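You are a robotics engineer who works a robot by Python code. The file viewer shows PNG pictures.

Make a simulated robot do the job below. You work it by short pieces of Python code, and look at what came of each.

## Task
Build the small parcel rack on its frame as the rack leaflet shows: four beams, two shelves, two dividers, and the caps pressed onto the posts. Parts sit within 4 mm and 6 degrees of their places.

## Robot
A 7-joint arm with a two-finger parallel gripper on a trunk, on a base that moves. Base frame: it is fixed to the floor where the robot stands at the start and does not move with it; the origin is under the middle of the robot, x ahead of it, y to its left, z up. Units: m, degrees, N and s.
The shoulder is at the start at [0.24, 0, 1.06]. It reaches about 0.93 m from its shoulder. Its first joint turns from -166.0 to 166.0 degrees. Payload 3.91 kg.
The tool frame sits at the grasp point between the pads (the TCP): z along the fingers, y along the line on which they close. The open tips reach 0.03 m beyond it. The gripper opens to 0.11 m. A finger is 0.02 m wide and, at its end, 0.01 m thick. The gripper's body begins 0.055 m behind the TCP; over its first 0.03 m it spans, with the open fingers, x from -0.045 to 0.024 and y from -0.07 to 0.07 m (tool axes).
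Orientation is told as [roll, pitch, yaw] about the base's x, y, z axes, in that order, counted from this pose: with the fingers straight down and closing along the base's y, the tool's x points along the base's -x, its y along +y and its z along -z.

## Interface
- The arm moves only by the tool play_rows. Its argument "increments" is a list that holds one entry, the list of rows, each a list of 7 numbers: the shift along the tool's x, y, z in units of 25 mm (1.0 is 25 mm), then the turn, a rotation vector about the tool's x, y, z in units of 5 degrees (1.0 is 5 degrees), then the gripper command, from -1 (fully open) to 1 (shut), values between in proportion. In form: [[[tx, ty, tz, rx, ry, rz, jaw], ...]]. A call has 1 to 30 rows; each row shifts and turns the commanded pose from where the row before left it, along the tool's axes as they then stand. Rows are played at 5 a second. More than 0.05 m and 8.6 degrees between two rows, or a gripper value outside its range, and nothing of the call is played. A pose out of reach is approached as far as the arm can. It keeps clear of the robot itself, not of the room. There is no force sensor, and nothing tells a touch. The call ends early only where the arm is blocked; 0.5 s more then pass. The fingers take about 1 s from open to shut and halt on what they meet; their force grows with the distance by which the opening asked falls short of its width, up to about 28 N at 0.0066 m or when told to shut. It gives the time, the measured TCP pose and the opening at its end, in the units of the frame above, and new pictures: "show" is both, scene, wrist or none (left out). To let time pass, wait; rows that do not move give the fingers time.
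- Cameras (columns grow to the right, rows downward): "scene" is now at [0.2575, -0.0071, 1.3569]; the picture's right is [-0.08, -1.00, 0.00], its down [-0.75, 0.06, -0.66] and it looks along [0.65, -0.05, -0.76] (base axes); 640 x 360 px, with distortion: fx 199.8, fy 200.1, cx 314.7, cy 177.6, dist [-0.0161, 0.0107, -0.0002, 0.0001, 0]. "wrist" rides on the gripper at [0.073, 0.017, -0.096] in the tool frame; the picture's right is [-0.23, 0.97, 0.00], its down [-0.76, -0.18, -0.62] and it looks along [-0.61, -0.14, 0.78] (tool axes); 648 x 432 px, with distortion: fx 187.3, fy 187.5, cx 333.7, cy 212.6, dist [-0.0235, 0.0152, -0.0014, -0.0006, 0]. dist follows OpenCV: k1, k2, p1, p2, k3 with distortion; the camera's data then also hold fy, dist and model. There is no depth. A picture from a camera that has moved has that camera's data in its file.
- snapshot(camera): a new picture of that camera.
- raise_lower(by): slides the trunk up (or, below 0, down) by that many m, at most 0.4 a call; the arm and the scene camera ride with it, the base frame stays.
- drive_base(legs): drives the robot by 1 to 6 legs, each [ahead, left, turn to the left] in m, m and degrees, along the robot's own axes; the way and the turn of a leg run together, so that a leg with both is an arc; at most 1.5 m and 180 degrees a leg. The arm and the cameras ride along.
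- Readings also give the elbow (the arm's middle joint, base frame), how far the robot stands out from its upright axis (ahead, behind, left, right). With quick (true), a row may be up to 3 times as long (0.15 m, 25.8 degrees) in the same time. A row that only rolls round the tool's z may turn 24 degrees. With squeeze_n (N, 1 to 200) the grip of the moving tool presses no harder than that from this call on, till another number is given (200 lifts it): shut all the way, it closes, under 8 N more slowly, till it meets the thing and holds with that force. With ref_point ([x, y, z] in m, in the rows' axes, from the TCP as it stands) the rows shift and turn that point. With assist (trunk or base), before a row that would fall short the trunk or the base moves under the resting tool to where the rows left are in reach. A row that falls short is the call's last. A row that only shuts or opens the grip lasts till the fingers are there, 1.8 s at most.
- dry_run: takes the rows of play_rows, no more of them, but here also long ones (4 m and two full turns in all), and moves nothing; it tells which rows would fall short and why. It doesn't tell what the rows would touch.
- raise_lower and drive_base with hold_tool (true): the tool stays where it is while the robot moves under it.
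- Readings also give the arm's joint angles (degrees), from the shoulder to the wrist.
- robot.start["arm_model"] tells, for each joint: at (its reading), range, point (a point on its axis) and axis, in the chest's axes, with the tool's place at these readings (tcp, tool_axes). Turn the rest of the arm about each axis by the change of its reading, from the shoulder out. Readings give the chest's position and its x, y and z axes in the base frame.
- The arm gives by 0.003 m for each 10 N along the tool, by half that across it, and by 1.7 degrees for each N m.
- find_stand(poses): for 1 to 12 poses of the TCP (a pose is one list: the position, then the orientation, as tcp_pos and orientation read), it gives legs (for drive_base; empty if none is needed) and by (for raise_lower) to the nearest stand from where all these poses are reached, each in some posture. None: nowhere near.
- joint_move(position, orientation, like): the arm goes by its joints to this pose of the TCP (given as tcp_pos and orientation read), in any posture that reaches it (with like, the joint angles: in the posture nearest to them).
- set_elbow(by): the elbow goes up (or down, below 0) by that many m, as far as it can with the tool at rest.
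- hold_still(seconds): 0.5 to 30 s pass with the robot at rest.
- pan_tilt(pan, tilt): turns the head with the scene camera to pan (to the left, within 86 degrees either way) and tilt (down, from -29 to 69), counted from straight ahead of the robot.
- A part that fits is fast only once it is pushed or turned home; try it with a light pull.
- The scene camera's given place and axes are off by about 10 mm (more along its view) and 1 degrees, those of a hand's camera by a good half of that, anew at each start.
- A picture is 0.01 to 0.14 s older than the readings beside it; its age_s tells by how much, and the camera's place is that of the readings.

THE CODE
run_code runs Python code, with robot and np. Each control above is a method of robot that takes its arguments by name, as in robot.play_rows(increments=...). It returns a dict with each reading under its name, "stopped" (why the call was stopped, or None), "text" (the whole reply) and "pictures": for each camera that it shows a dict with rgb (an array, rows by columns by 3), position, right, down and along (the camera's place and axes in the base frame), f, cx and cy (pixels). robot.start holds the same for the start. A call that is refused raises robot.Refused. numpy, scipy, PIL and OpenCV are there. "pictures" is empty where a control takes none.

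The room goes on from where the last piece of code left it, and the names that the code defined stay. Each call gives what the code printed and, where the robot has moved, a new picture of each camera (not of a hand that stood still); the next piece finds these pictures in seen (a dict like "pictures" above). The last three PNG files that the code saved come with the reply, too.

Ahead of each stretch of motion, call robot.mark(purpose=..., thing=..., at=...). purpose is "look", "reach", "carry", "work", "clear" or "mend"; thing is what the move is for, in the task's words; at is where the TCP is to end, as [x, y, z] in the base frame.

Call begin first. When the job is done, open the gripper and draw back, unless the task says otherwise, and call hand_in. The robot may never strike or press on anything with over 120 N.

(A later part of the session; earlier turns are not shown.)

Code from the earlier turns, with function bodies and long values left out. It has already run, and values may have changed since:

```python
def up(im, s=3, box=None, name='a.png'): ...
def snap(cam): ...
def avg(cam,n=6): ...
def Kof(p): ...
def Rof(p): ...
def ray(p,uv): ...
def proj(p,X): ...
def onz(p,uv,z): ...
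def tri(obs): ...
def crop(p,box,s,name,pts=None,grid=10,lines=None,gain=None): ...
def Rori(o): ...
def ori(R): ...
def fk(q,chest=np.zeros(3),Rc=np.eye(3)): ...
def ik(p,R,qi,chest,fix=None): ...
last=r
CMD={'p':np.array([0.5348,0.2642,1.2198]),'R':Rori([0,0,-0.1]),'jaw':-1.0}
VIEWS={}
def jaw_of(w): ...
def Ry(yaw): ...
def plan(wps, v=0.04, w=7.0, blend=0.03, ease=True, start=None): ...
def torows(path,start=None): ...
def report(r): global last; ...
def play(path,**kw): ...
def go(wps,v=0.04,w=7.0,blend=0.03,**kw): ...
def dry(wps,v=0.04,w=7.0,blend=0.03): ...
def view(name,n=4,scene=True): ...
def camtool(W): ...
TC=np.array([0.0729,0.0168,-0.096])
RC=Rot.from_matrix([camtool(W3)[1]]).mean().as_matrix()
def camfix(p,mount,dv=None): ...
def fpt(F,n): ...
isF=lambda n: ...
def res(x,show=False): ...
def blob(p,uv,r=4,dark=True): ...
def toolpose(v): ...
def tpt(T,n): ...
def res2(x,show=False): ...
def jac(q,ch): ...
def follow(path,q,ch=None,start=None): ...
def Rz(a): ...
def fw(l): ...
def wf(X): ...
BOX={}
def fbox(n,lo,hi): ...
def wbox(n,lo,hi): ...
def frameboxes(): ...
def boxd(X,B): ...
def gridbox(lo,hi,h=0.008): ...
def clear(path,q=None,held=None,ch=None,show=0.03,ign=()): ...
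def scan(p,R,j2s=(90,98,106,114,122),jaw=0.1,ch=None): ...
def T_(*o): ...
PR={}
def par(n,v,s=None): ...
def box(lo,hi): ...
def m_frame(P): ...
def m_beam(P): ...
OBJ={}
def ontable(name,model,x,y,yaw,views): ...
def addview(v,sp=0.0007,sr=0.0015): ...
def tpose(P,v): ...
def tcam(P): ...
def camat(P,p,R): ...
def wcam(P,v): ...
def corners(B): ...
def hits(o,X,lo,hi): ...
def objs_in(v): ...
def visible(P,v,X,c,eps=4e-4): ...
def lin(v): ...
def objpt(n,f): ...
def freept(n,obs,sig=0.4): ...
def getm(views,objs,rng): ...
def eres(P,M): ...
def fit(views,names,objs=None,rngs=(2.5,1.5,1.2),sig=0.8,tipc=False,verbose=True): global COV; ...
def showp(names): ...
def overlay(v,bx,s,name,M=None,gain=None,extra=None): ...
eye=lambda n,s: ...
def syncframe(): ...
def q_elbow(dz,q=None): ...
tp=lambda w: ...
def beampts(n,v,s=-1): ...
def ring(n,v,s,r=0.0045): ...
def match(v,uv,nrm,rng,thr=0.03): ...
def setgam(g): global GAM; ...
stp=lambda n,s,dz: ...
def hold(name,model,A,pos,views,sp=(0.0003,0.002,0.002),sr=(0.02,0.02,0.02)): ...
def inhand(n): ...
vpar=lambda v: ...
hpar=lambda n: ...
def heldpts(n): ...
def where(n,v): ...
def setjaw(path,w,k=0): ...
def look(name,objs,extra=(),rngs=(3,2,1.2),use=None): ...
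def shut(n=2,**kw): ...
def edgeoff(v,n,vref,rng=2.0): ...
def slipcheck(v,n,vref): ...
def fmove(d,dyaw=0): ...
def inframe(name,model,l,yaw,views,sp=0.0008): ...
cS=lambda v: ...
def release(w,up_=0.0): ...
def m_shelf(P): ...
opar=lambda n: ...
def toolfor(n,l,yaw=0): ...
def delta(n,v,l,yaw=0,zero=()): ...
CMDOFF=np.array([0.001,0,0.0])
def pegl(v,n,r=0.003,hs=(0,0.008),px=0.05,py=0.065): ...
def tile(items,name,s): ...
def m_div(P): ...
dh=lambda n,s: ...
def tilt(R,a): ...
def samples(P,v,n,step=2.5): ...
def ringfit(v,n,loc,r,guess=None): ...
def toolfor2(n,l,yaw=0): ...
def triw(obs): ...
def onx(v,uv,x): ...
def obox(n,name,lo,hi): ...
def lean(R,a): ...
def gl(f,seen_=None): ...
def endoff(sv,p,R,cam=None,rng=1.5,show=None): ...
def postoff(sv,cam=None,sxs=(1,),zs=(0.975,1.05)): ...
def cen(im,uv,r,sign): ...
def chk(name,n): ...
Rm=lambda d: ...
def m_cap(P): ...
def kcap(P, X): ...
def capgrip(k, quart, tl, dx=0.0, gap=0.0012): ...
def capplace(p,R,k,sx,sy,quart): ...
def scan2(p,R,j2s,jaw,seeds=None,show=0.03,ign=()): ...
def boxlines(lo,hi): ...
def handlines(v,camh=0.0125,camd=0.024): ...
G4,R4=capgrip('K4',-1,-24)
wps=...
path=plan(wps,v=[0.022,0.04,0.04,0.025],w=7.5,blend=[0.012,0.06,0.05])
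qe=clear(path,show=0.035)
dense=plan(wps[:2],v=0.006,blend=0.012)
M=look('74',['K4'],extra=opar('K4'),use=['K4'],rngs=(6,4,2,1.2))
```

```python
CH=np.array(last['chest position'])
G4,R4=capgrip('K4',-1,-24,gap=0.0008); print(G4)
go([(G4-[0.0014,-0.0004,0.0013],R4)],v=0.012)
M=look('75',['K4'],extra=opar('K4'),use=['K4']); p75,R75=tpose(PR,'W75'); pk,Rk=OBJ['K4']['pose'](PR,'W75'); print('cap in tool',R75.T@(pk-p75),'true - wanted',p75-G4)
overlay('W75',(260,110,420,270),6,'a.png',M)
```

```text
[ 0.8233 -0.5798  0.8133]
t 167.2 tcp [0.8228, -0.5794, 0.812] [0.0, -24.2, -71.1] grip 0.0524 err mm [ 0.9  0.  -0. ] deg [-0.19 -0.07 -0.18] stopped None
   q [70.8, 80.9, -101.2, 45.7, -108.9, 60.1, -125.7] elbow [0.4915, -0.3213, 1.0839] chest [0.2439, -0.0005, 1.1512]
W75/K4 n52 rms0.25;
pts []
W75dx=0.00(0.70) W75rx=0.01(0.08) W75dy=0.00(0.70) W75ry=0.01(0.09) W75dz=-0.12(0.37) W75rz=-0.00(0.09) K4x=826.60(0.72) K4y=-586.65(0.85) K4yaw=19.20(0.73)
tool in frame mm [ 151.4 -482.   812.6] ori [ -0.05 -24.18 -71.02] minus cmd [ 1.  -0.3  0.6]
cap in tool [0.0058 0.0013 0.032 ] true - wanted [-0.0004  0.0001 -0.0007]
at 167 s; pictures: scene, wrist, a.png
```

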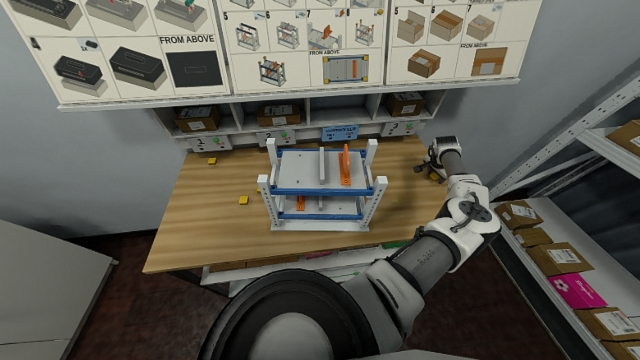

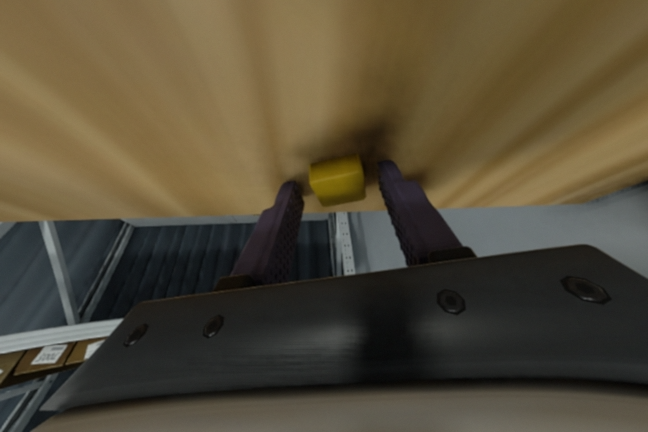

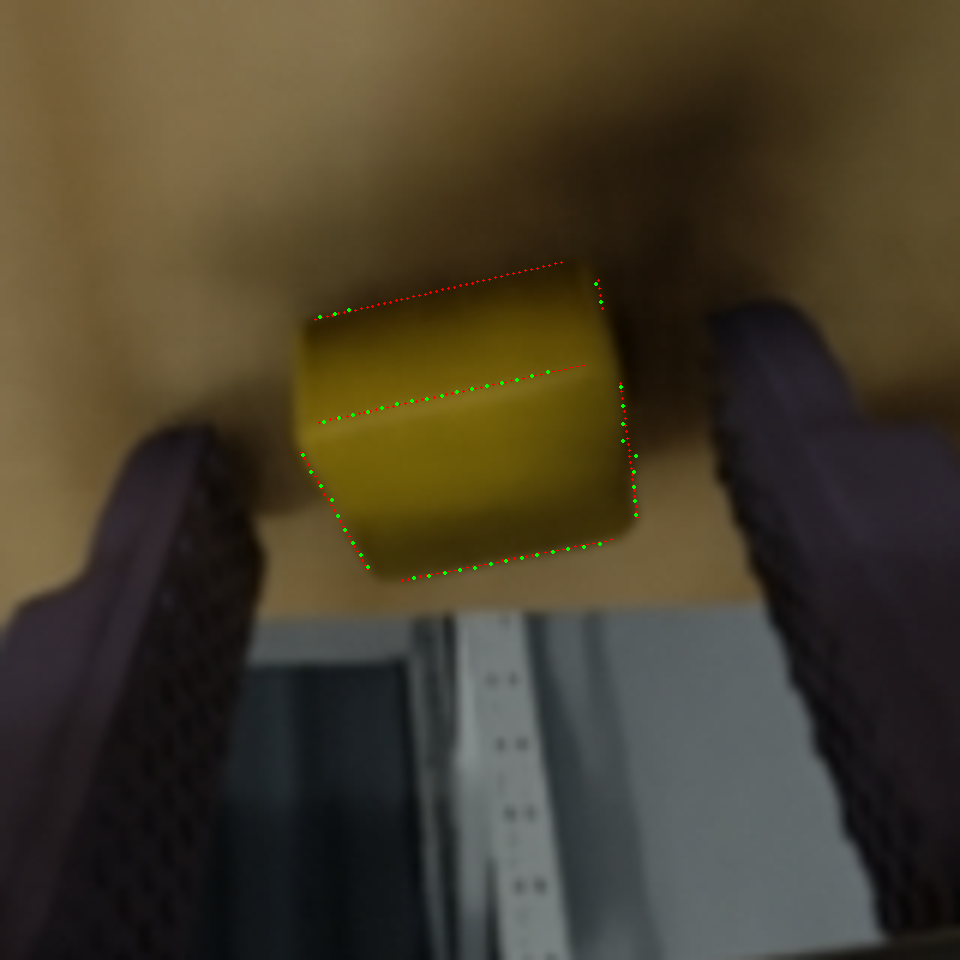

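```python
shut(3)
view('76'); addview('W76')
print(last['grip_width']); assert 0.027<last['grip_width']<0.034
robot.mark(purpose='carry',thing='cap',at=fw([PR['b'],-PR['a']+0.007,1.076]).round(4).tolist())
go([(CMD['p']+[0,0,0.012],None),(CMD['p']+[-0.008,0.015,0.042],None)],v=[0.008,0.014],blend=0.008)
assert 0.027<last['grip_width']<0.034
h=R75.T@(pk-p75); h[1]=0
Acap=lambda tl: tilt(np.eye(3),tl).T@Ry(0).T
hold('HK4',m_cap,Acap(-24),h,[],sp=(0.001,0.0005,0.001),sr=(0.005,0.01,0.005))
M=look('77',['HK4'],extra=hpar('HK4'),use=['HK4']); slipcheck('W77','HK4','W76')
overlay('W77',(280,125,400,245),8,'a.png',M)
crop(VIEWS['W76'],(280,125,400,245),8,'b.png',grid=0)
```

```text
t 168.5 tcp [0.8233, -0.5791, 0.8121] [0.0, -24.2, -70.8] grip 0.0306 err mm [1.4 0.3 0.1] deg [-0.19 -0.07  0.12] stopped None
   q [70.9, 80.9, -101.2, 46.0, -108.9, 60.1, -125.8] elbow [0.493, -0.3225, 1.0884] chest [0.2439, -0.0005, 1.1512]
0.0306
t 170.0 tcp [0.8149, -0.5646, 0.8542] [0.1, -24.2, -70.9] grip 0.0306 err mm [ 1.  -0.2  0.2] deg [-0.16 -0.15  0.06] stopped None
   q [75.9, 85.3, -101.2, 57.3, -109.0, 64.3, -120.7] elbow [0.464, -0.3412, 1.1123] chest [0.2439, -0.0006, 1.1512]
W77/HK4 n32 rms0.18;
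pts []
W77dx=-0.00(0.70) W77rx=0.00(0.09) W77dy=-0.00(0.70) W77ry=-0.00(0.09) W77dz=-0.00(0.70) W77rz=-0.00(0.09) HK4x=5.19(0.36) HK4y=-0.27(0.30) HK4z=31.77(0.66) HK4rx=0.01(0.28) HK4ry=0.04(0.49) HK4rz=-0.06(0.27)
tool in frame mm [ 141.9 -467.8  854.9] ori [  0.09 -24.15 -70.83] minus cmd [ 1.3 -0.1  0.9]
  slip px (0, 0, 2) [0.22]
  slip px (0, 5, 7) [-0.08]
at 170 s; pictures: scene, wrist, a.png, b.png
```

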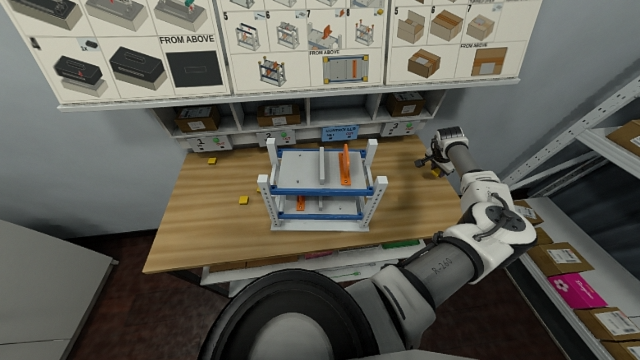

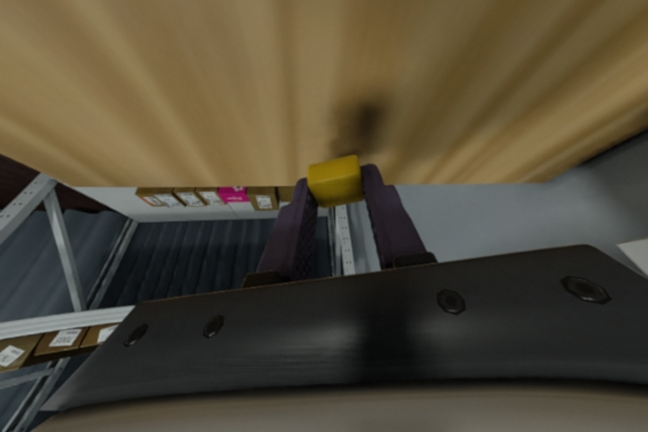

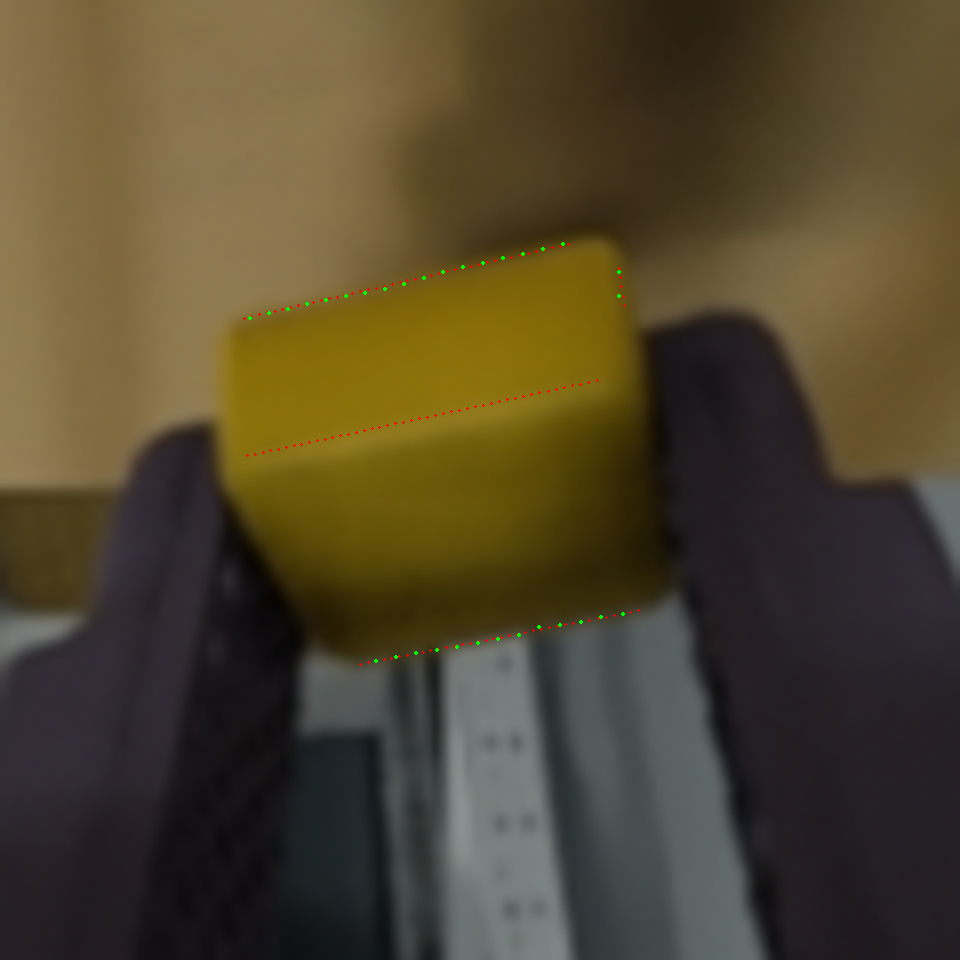

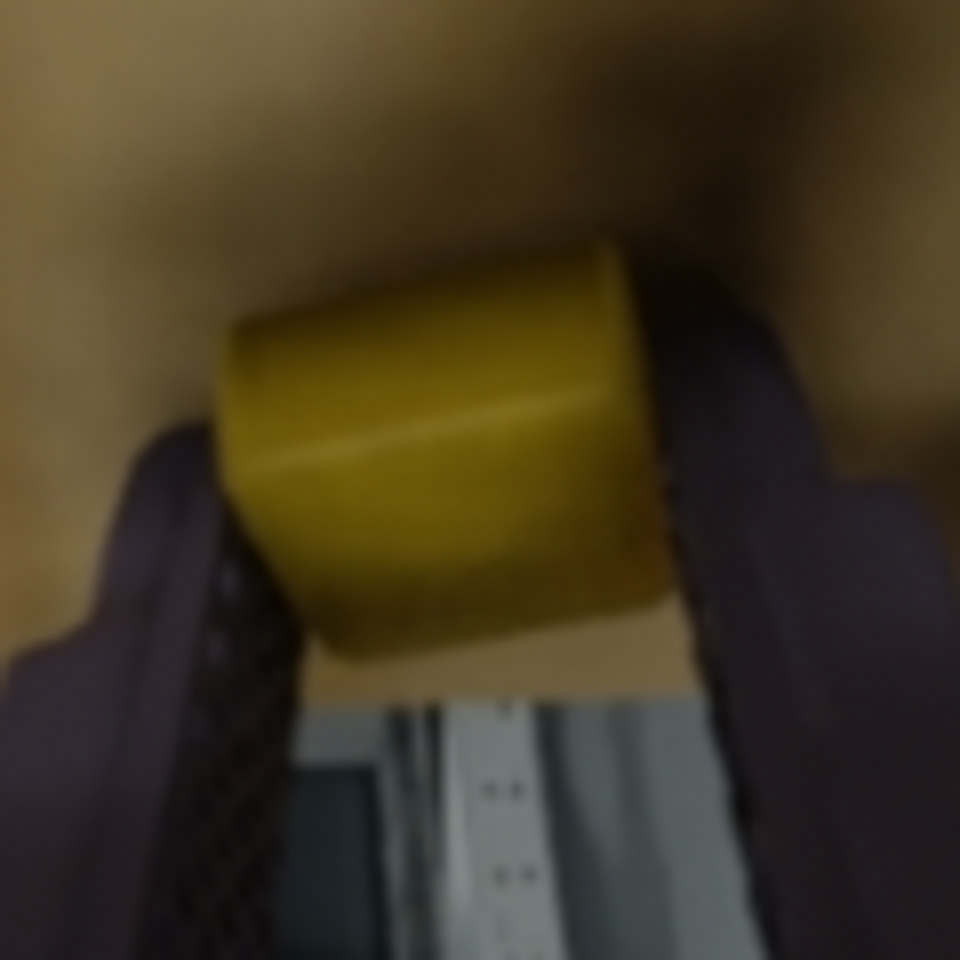

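```python
def postl(sx,sy,z): return [sx*PR['b'],sy*PR['a'],z]
pt,Rt=toolfor2('HK4',postl(1,-1,1.054),-90); print(wf(pt),ori(Rt)); Rt=tilt(Ry(np.degrees(PR['fyaw'])-90),-24); pt=fw(postl(1,-1,1.054))-Rt@inhand('HK4')[0]
wps=[(np.array([0.775,-0.46,1.06]),tilt(Ry(-84),-20)),(pt+[-0.003,-0.05,0.04],tilt(Ry(-95),-22)),(pt+[0,0,0.03]-CMDOFF,Rt),(pt+[0,0,0.006]-CMDOFF,Rt)]
path=plan(wps,v=[0.04,0.04,0.025,0.01],w=7,blend=[0.07,0.025,0.012])
qs=follow(path,last['joint angles'],CH); print(np.array([np.r_[k,q[1],q[5],fk(q,CH)[2][3],p] for k,(q,(p,_,_)) in enumerate(zip(qs,path))])[::2])
qe=clear(path,held=heldpts('HK4'),show=0.035)
print(robot.dry_run(increments=[torows(path+[(pt-[0,0,0.02],Rt,1.0)])])['text'])
```

```text
[ 0.0702 -0.1414  1.0851] [  0.038  -24.0442 -97.1463]
[[  0.      87.1489  66.9201   0.4548  -0.3439   1.1268   0.8102  -0.5546   0.8734]
 [  2.      93.6026  75.6666   0.4307  -0.3512   1.1691   0.7969  -0.519    0.9437]
 [  4.      99.6034  83.8665   0.4158  -0.3502   1.2093   0.7839  -0.4826   1.0137]
 [  6.     104.7942  91.1982   0.4112  -0.3436   1.2436   0.777   -0.4262   1.0689]
 [  8.     108.6076  96.9157   0.4229  -0.3335   1.2683   0.7788  -0.3524   1.0993]
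 [ 10.     111.8945 101.8737   0.4456  -0.3192   1.2887   0.7812  -0.2834   1.1216]
 [ 12.     112.8401 103.4849   0.467   -0.3093   1.2938   0.783   -0.2363   1.1143]
 [ 14.     111.6396 102.3899   0.4703  -0.3114   1.2859   0.7832  -0.2317   1.0956]]
16 rows; q end [ 74. 111. -87. 106. -87. 102. -52.] elbow [ 0.4707 -0.3122  1.2839] limit margins [79. 11. 46. 41. 56. 12. 54.]
    [('fing', 'postBR', 4, 15), ('held', 'postBR', 4, 15)]
every row is in reach
at 170 s; pictures: scene, wrist
```

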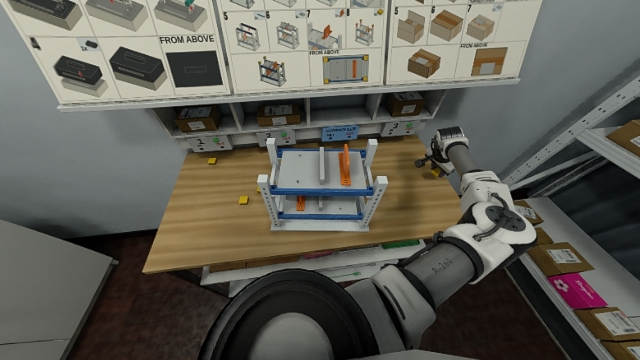

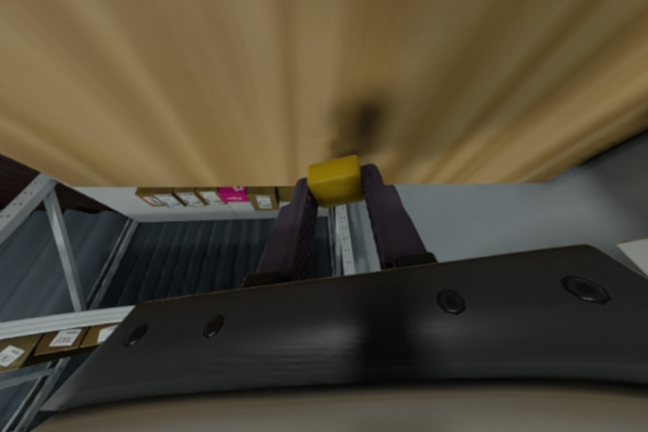

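```python
wps=[(np.array([0.775,-0.46,1.06]),tilt(Ry(-84),-20)),(pt+[-0.003,-0.05,0.042],tilt(Ry(-95),-22)),(pt+[0,0,0.036]-CMDOFF,Rt),(pt+[0,0,0.02]-CMDOFF,Rt)]
path=plan(wps,v=[0.04,0.04,0.025,0.01],w=7,blend=[0.07,0.025,0.008])
play(path)
assert last['grip_width']>0.027
M=look('78',['HK4','US','UB','UF','UV'],use=['frame','US','UB','UF']); slipcheck('W78','HK4','W77'); where('HK4','W78')
overlay('W78',(0,0,648,300),2,'a.png',M)
overlay('W78',(270,70,410,230),7,'b.png',M)
crop(VIEWS['S78'],(345,110,395,160),20,'c.png',grid=10)
```

```text
t 173.6 tcp [0.7852, -0.2324, 1.1058] [-0.2, -23.8, -96.8] grip 0.0306 err mm [ 2.  -0.7  0.7] deg [0.22 0.16 0.2 ] stopped None
   q [73.5, 111.7, -85.0, 104.4, -86.6, 104.0, -53.9] elbow [0.4707, -0.3096, 1.2818] chest [0.2451, 0.0005, 1.1503]
W78/frame n247 rms0.43; W78/UB n34 rms0.26; W78/UF n55 rms0.22; W78/US n59 rms0.18;
pts []
W78dx=-0.17(0.11) W78rx=0.22(0.06) W78dy=1.24(0.16) W78ry=0.11(0.04) W78dz=0.06(0.12) W78rz=-0.14(0.05)
tool in frame mm [  70.6 -140.5 1106. ] ori [ -0.43 -23.62 -96.74] minus cmd [1.5 0.9 0.9]
  slip px (0, 0, 2) [-0.06]
  slip px (0, 5, 7) [-0.14]
HK4 W78 in frame mm [  70.1 -148.4 1074.8] deg [ -0.43   0.43 -89.79]
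at 174 s; pictures: scene, wrist, a.png, b.png, c.png
```

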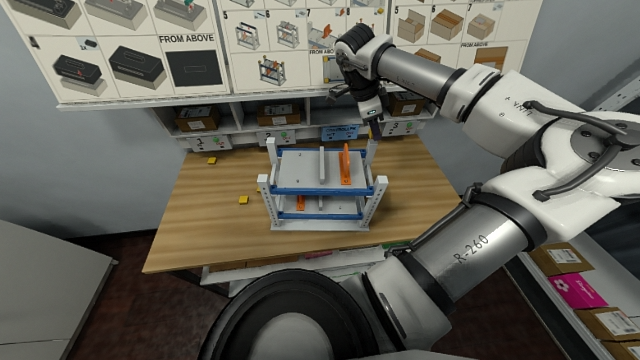

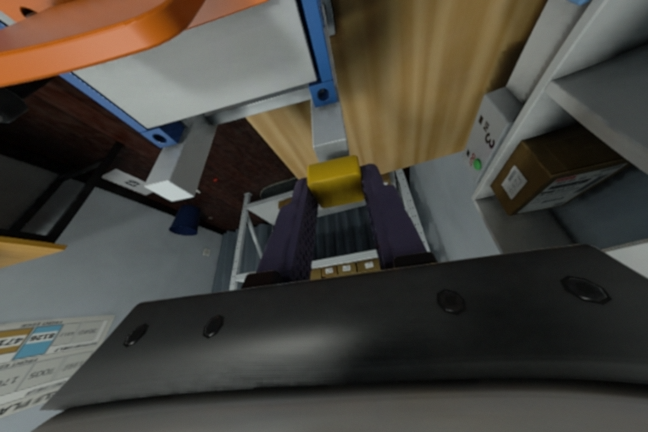

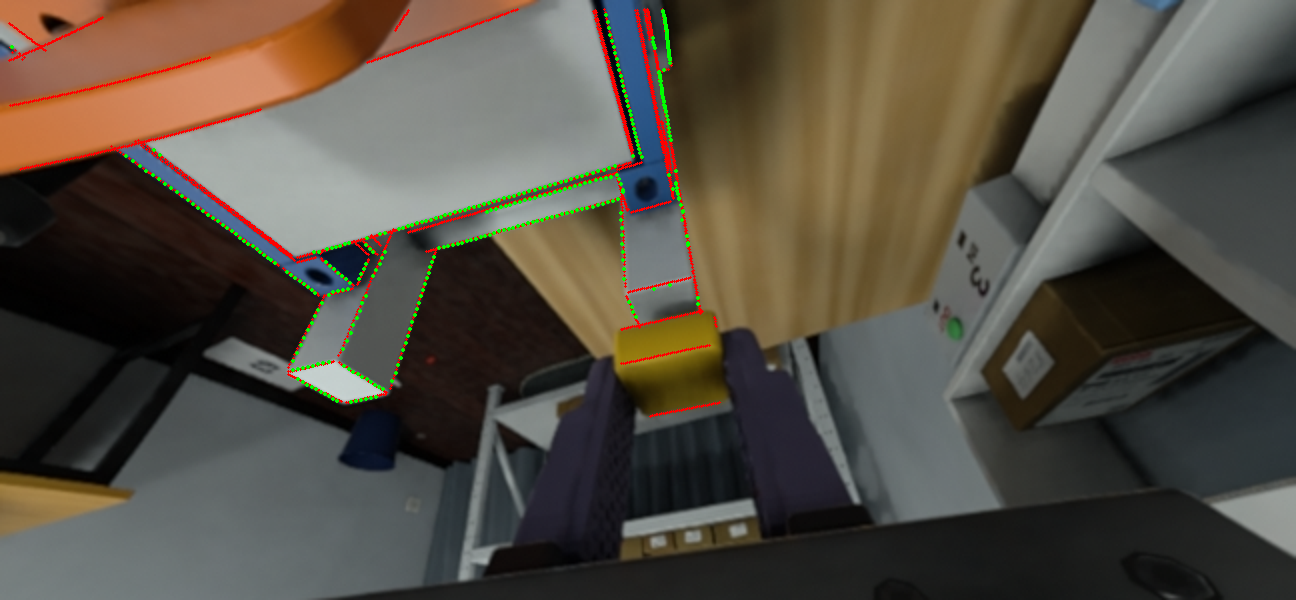

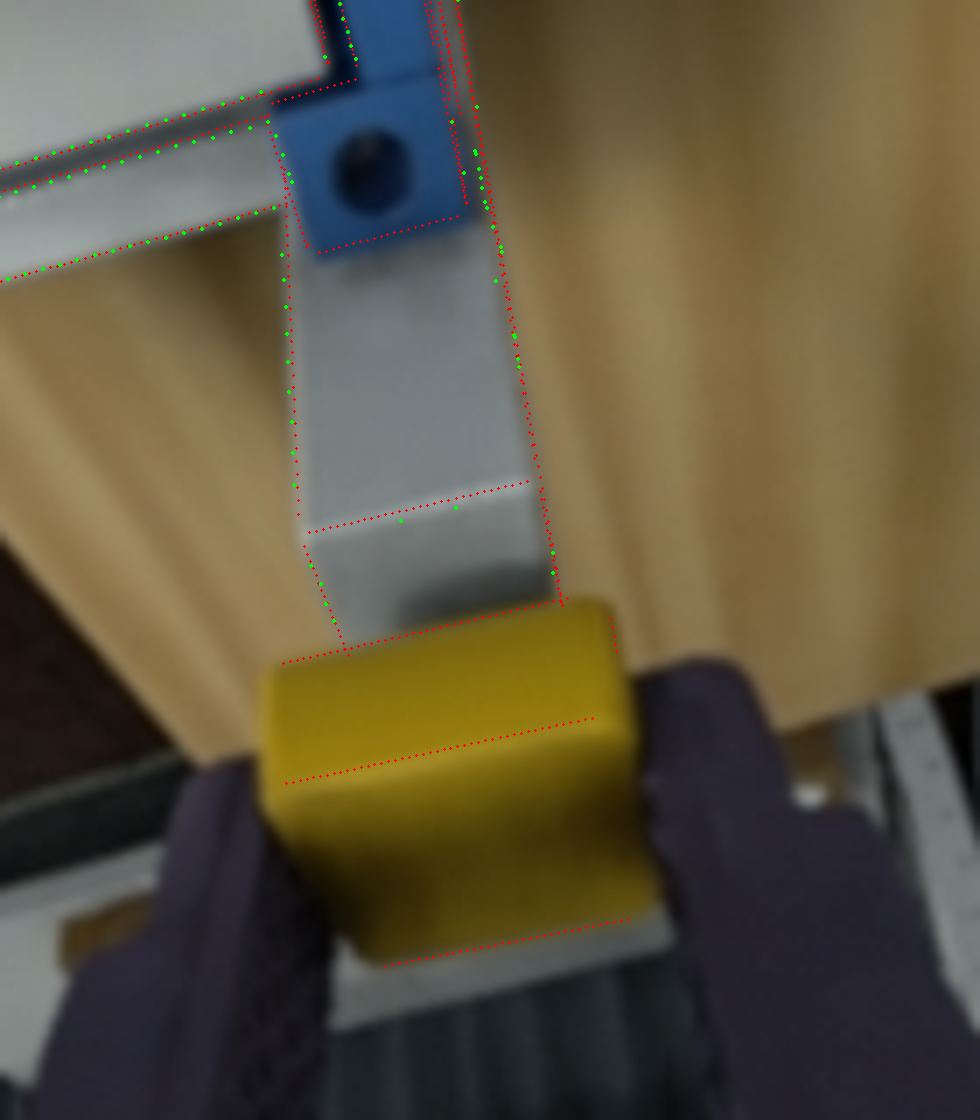

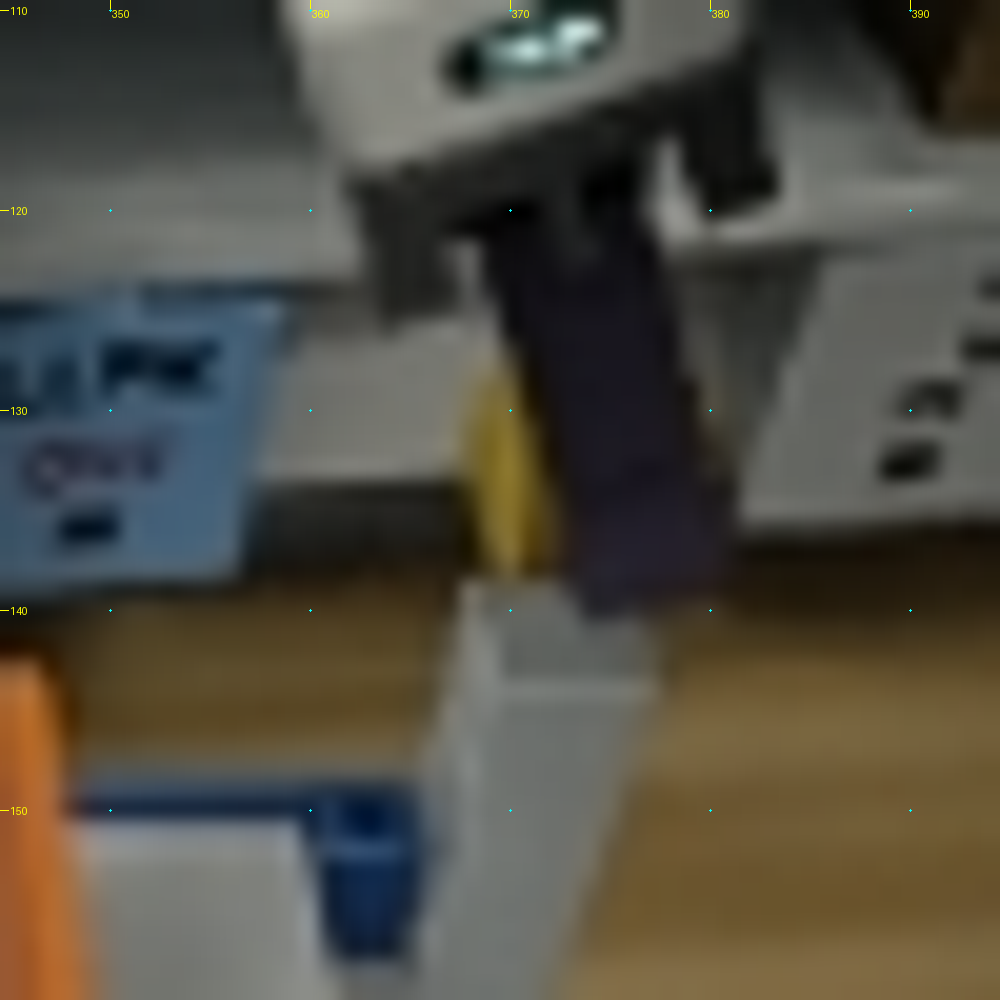

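```python
def sc_box(sv,p,R,lo,hi,rad=0.0):
    c=cS(sv); return [proj(c,p+e@R.T) for e in boxlines(lo,hi)]
def sc_cap(v,n,sx,sy,bx,s=24,name='c.png'):
    pk_,Rk_=OBJ[n]['pose'](PR,'W'+v); w=PR['CW']/2; u=PR['w']/2
    L=sc_box('S'+v,pk_,Rk_,[-w,-w,0],[w,w,PR['CH']])+sc_box('S'+v,fw(postl(sx,sy,0)),Rz(PR['fyaw']),[-u,-u,1.02],[u,u,1.054])
    crop(VIEWS['S'+v],bx,s,name,grid=0,lines=L)
sc_cap('78','HK4',1,-1,(358,120,388,155),30)
print(cS('S78')['position'])
```

```text
[ 0.3619 -0.0188  1.4483]
at 174 s; pictures: c.png
```

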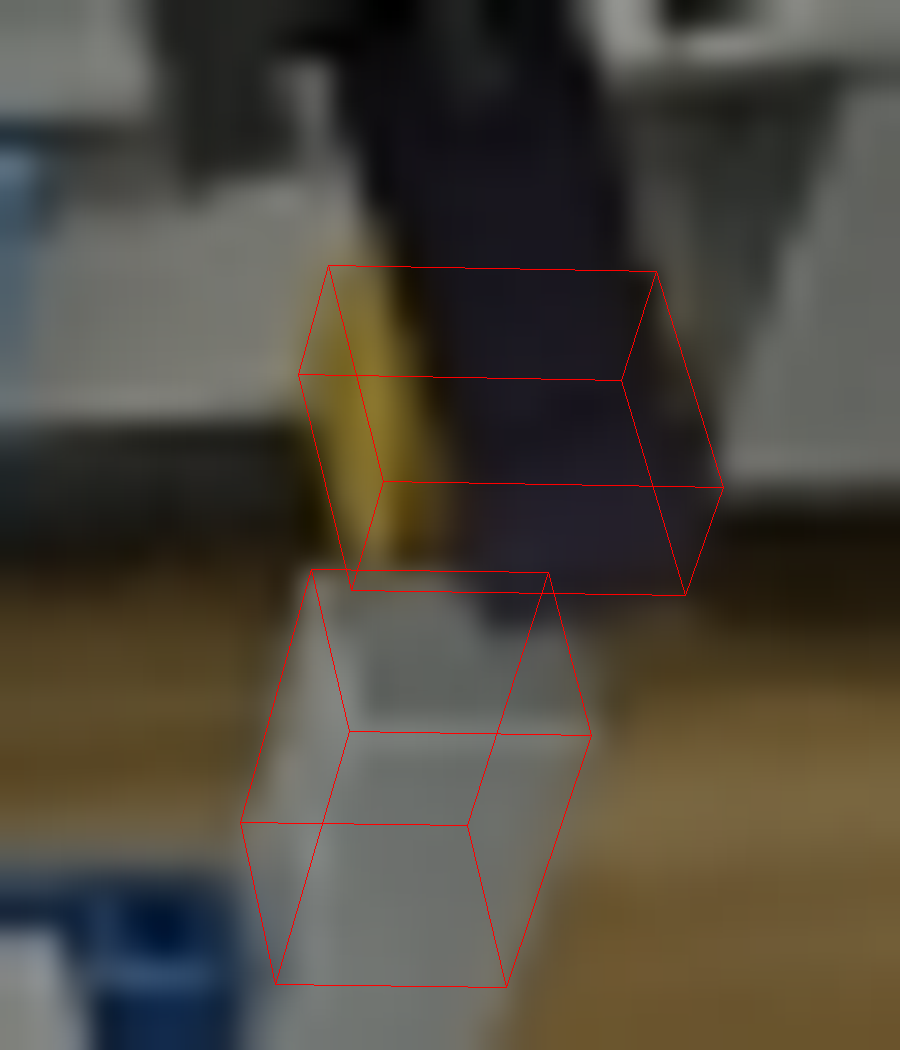

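```python
go([fmove([-0.0002,-0.0008,-0.018],-0.15)],v=0.007)
M=look('79',['HK4','US','UB','UF','UV'],use=['frame','US','UF']); where('HK4','W79')
overlay('W79',(280,90,400,230),7,'b.png',M)
sc_cap('79','HK4',1,-1,(358,120,388,155),26)
```

```text
t 174.7 tcp [0.7838, -0.2325, 1.0876] [0.2, -23.8, -97.5] grip 0.0306 err mm [ 0.9 -0.   0.5] deg [ 0.17 -0.21 -0.18] stopped None
   q [73.9, 110.4, -86.5, 105.9, -88.1, 102.5, -52.2] elbow [0.4696, -0.3109, 1.2776] chest [0.2451, 0.0004, 1.1503]
W79/frame n278 rms0.40; W79/UF n56 rms0.20; W79/US n63 rms0.32;
pts []
W79dx=-0.16(0.15) W79rx=0.17(0.06) W79dy=0.41(0.14) W79ry=0.07(0.04) W79dz=-0.78(0.11) W79rz=-0.20(0.05)
tool in frame mm [  69.2 -142.1 1087.1] ori [  0.09 -23.61 -97.59] minus cmd [ 0.3  0.2 -0. ]
HK4 W79 in frame mm [  68.9 -150.1 1055.9] deg [  0.05   0.43 -90.42]
at 175 s; pictures: scene, wrist, b.png, c.png
```

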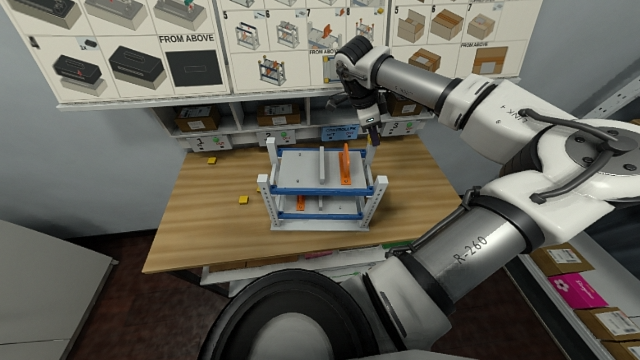

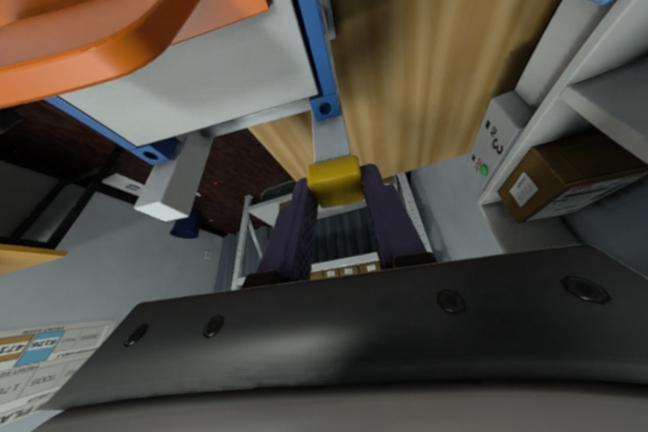

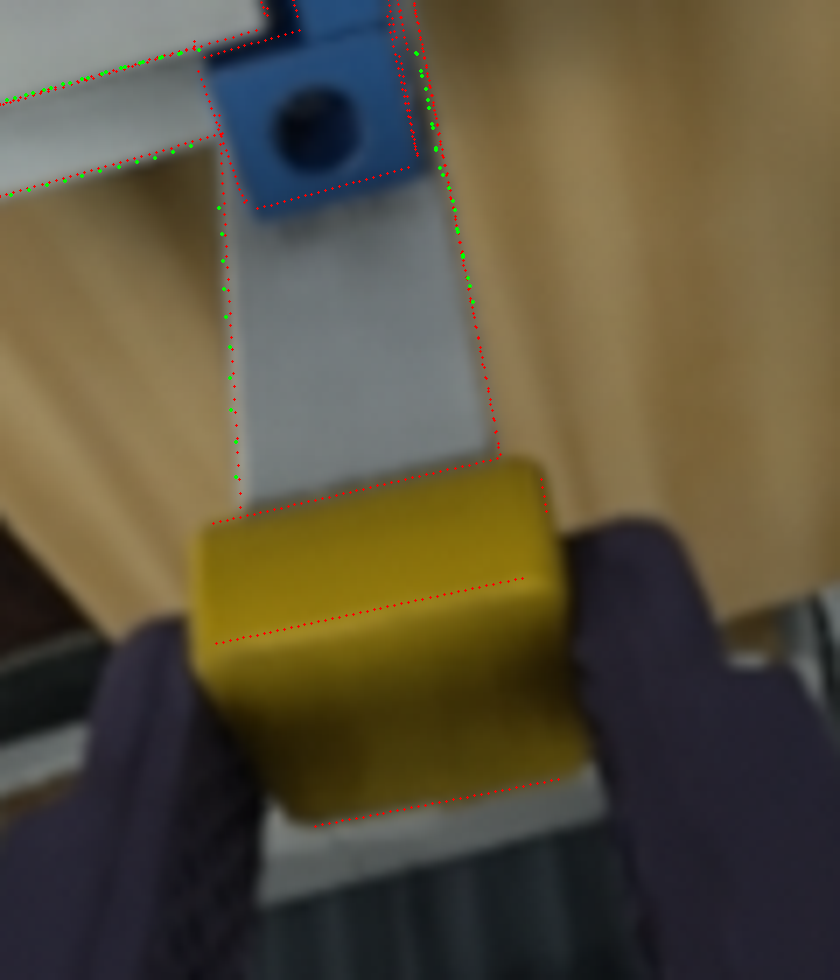

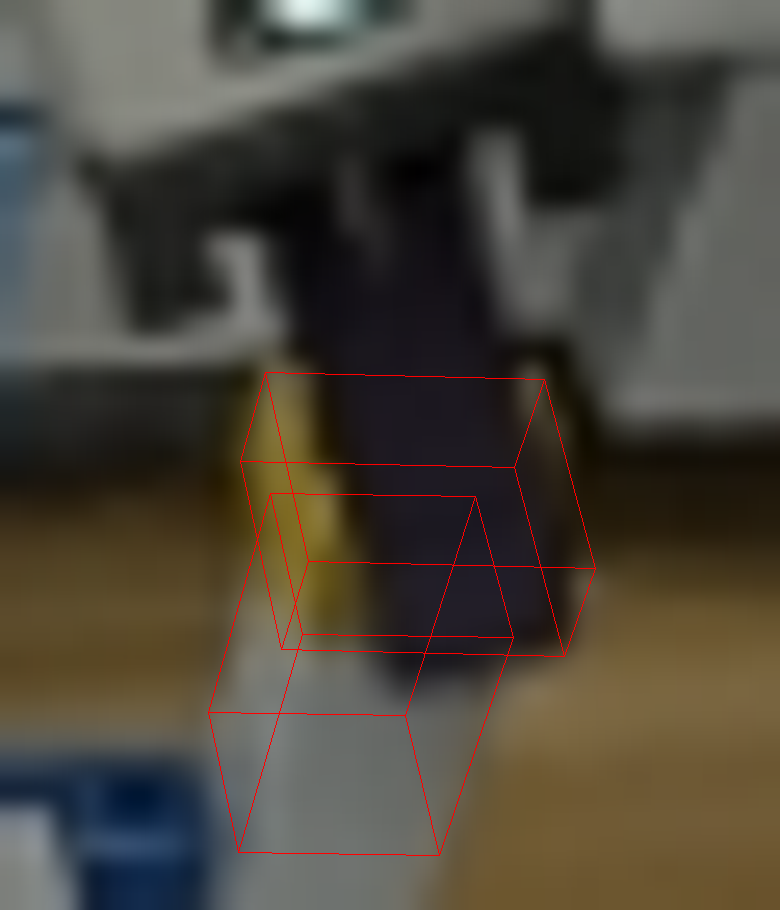

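```python
PR['HK4y']=0.00015
go([fmove([0.0003,0.0002,-0.007],0.15)],v=0.0025)
M=look('80',['HK4','US','UB','UF','UV'],use=['frame','US','UF']); where('HK4','W80'); slipcheck('W80','HK4','W79')
overlay('W80',(280,90,400,230),7,'b.png',M)
```

```text
t 175.7 tcp [0.7846, -0.2331, 1.0807] [0.1, -23.8, -97.3] grip 0.0306 err mm [ 1.3 -0.8  0.6] deg [ 0.19 -0.12 -0.17] stopped None
   q [73.7, 110.0, -87.2, 106.0, -88.6, 102.1, -52.0] elbow [0.4734, -0.3172, 1.2748] chest [0.245, 0.0004, 1.1503]
W80/frame n244 rms0.42; W80/UF n57 rms0.21; W80/US n54 rms0.53;
pts []
W80dx=-0.44(0.16) W80rx=0.14(0.06) W80dy=0.85(0.15) W80ry=0.04(0.05) W80dz=0.11(0.10) W80rz=-0.19(0.06)
tool in frame mm [  70.  -141.8 1080.5] ori [  0.01 -23.68 -97.42] minus cmd [0.8 0.3 0.4]
HK4 W80 in frame mm [  70.1 -149.8 1049.4] deg [ -0.02   0.37 -90.28]
  slip px (0, 0, 2) [-0.01]
  slip px (0, 5, 7) [0.03]
at 176 s; pictures: scene, wrist, b.png
```

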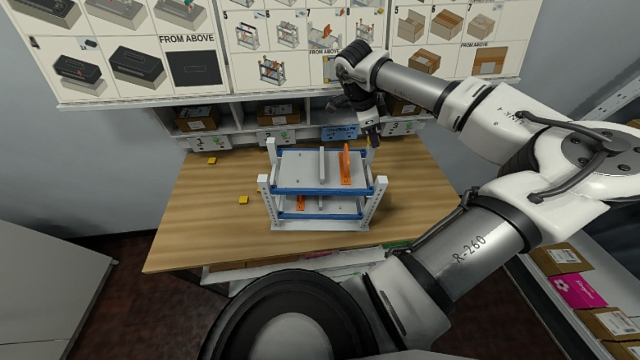

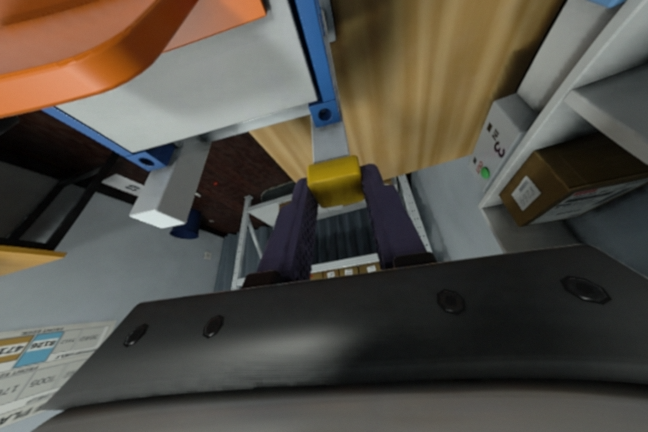

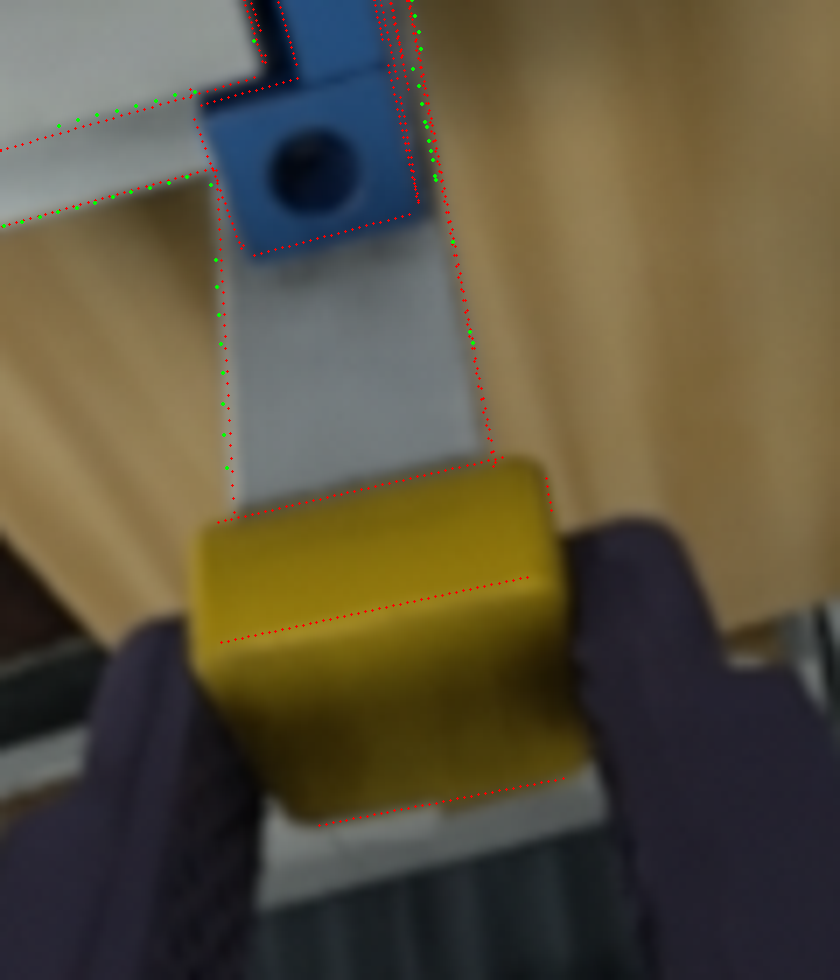

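```python
robot.mark(purpose='work',thing='cap',at=fw([0.07,-0.1418,1.075]).round(4).tolist())
go([fmove([0,0,-0.0075])],v=0.0025)
M=look('81',['HK4','US','UB','UF','UV'],use=['frame','US','UF']); where('HK4','W81'); slipcheck('W81','HK4','W79')
overlay('W81',(280,90,400,230),7,'b.png',M)
```

```text
t 176.8 tcp [0.7861, -0.2322, 1.0759] [0.4, -23.8, -97.4] grip 0.0306 err mm [2.8 0.1 3.3] deg [ 0.15 -0.39 -0.15] stopped None
   q [73.5, 108.9, -87.2, 106.3, -89.8, 102.4, -51.5] elbow [0.4729, -0.3174, 1.2693] chest [0.2435, 0.0002, 1.1519]
W81/frame n257 rms0.45; W81/UF n55 rms0.20; W81/US n60 rms0.50;
pts []
W81dx=-1.04(0.14) W81rx=0.15(0.06) W81dy=0.65(0.15) W81ry=0.15(0.04) W81dz=1.21(0.10) W81rz=-0.20(0.06)
tool in frame mm [  70.  -141.3 1076.5] ori [  0.16 -23.78 -97.52] minus cmd [0.9 0.8 3.9]
HK4 W81 in frame mm [  70.2 -149.4 1045.3] deg [  0.12   0.26 -90.32]
  slip px (0, 0, 2) [-0.18]
  slip px (0, 5, 7) [0.11]
at 177 s; pictures: scene, wrist, b.png
```

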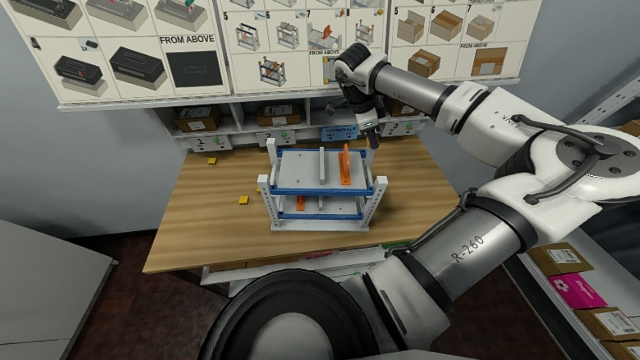

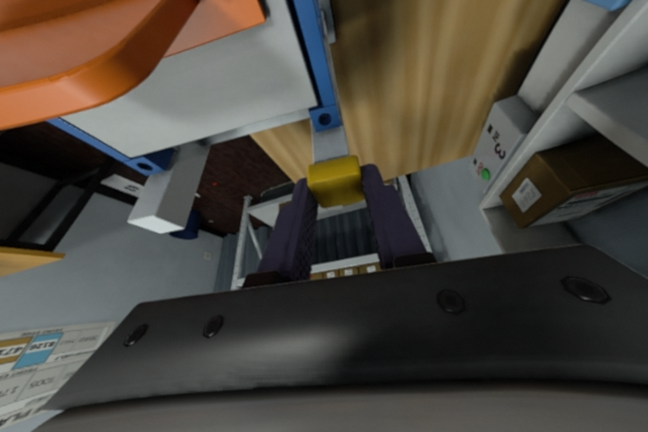

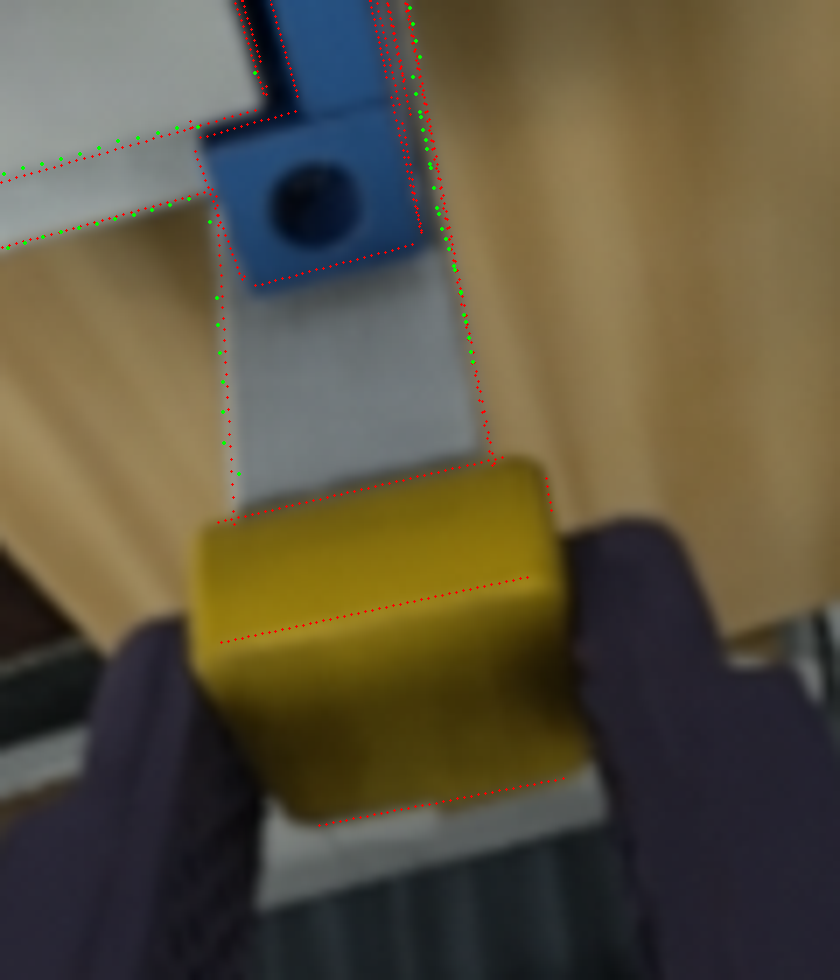

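```python
go([fmove([0,0,-0.004])],v=0.0025)
M=look('82',['HK4','US','UB','UF','UV'],use=['frame','US','UF']); where('HK4','W82'); slipcheck('W82','HK4','W79')
overlay('W82',(280,90,400,230),7,'b.png',M)
```

```text
t 177.6 tcp [0.786, -0.2322, 1.0759] [0.1, -24.3, -97.4] grip 0.0306 err mm [2.7 0.1 7.3] deg [-0.31 -0.05 -0.27] stopped None
   q [73.2, 108.9, -87.4, 106.2, -89.9, 102.6, -51.5] elbow [0.4797, -0.3157, 1.2701] chest [0.2435, 0.0004, 1.1514]
W82/frame n243 rms0.40; W82/UF n54 rms0.24; W82/US n61 rms0.52;
pts []
W82dx=-1.10(0.14) W82rx=0.19(0.06) W82dy=0.70(0.15) W82ry=0.09(0.04) W82dz=2.62(0.10) W82rz=-0.20(0.06)
tool in frame mm [  69.9 -141.4 1076.5] ori [ -0.03 -24.05 -97.47] minus cmd [0.7 0.7 7.9]
HK4 W82 in frame mm [  70.  -149.6 1045.4] deg [ -0.07  -0.01 -90.35]
  slip px (0, 0, 2) [-0.21]
  slip px (0, 5, 7) [-0.05]
at 178 s; pictures: scene, wrist, b.png
```

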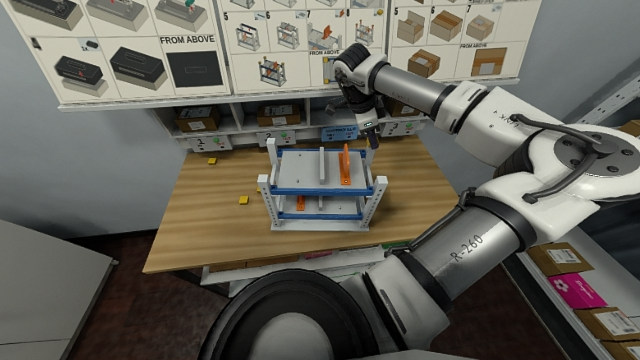

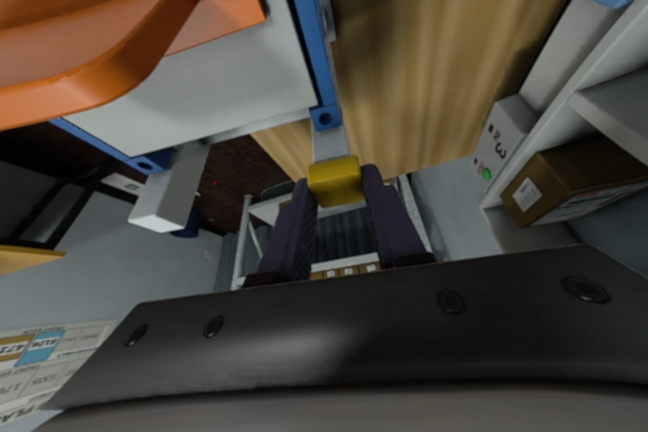

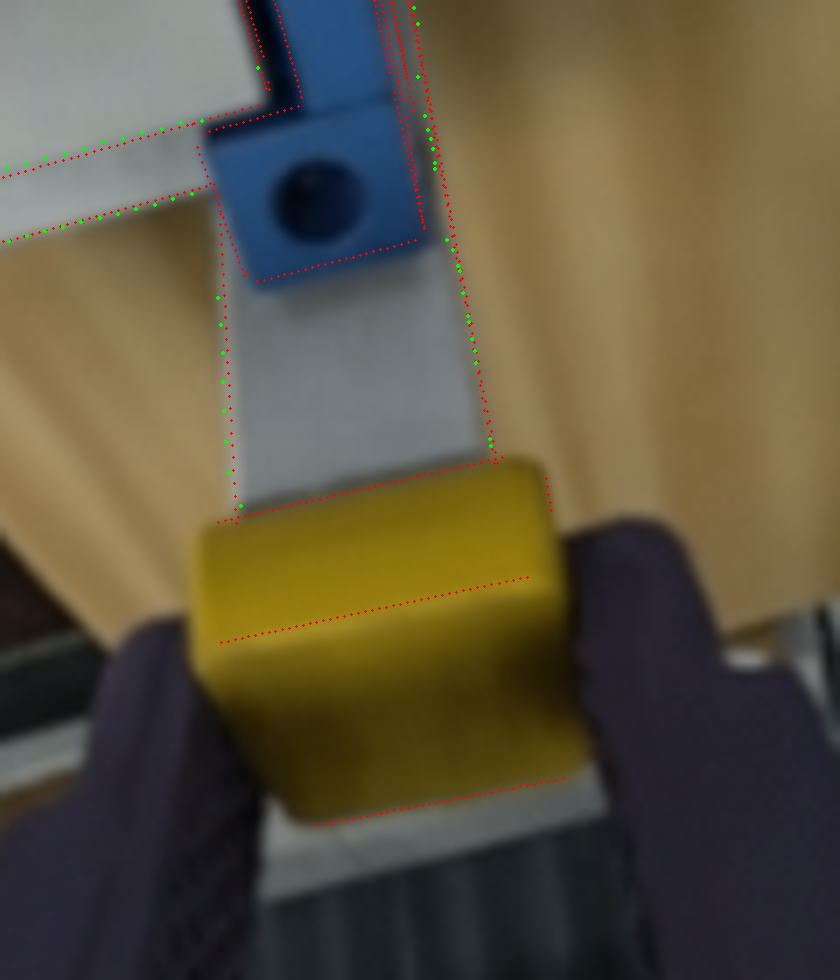

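```python
go([fmove([0,0,0.0097])],v=0.005)
M=look('83',['HK4','US','UB','UF','UV'],use=['frame','US','UF']); where('HK4','W83'); slipcheck('W83','HK4','W79')
overlay('W83',(280,90,400,230),7,'b.png',M)
```

```text
t 178.7 tcp [0.7856, -0.2321, 1.0776] [0.0, -24.1, -96.8] grip 0.0306 err mm [ 2.3  0.2 -0.7] deg [-0.1   0.01  0.28] stopped None
   q [73.6, 109.2, -87.1, 106.4, -89.6, 102.5, -52.1] elbow [0.4756, -0.316, 1.2726] chest [0.2451, 0.0002, 1.1509]
W83/frame n241 rms0.41; W83/UF n54 rms0.22; W83/US n66 rms0.44;
pts []
W83dx=-0.72(0.14) W83rx=0.19(0.06) W83dy=0.67(0.14) W83ry=0.07(0.04) W83dz=-0.38(0.10) W83rz=-0.27(0.06)
tool in frame mm [  69.7 -141.6 1078. ] ori [ -0.06 -23.91 -96.98] minus cmd [ 0.5  0.5 -0.3]
HK4 W83 in frame mm [  69.8 -149.7 1046.8] deg [ -0.09   0.13 -89.87]
  slip px (0, 0, 2) [-0.17]
  slip px (0, 5, 7) [-0.0]
at 179 s; pictures: scene, wrist, b.png
```

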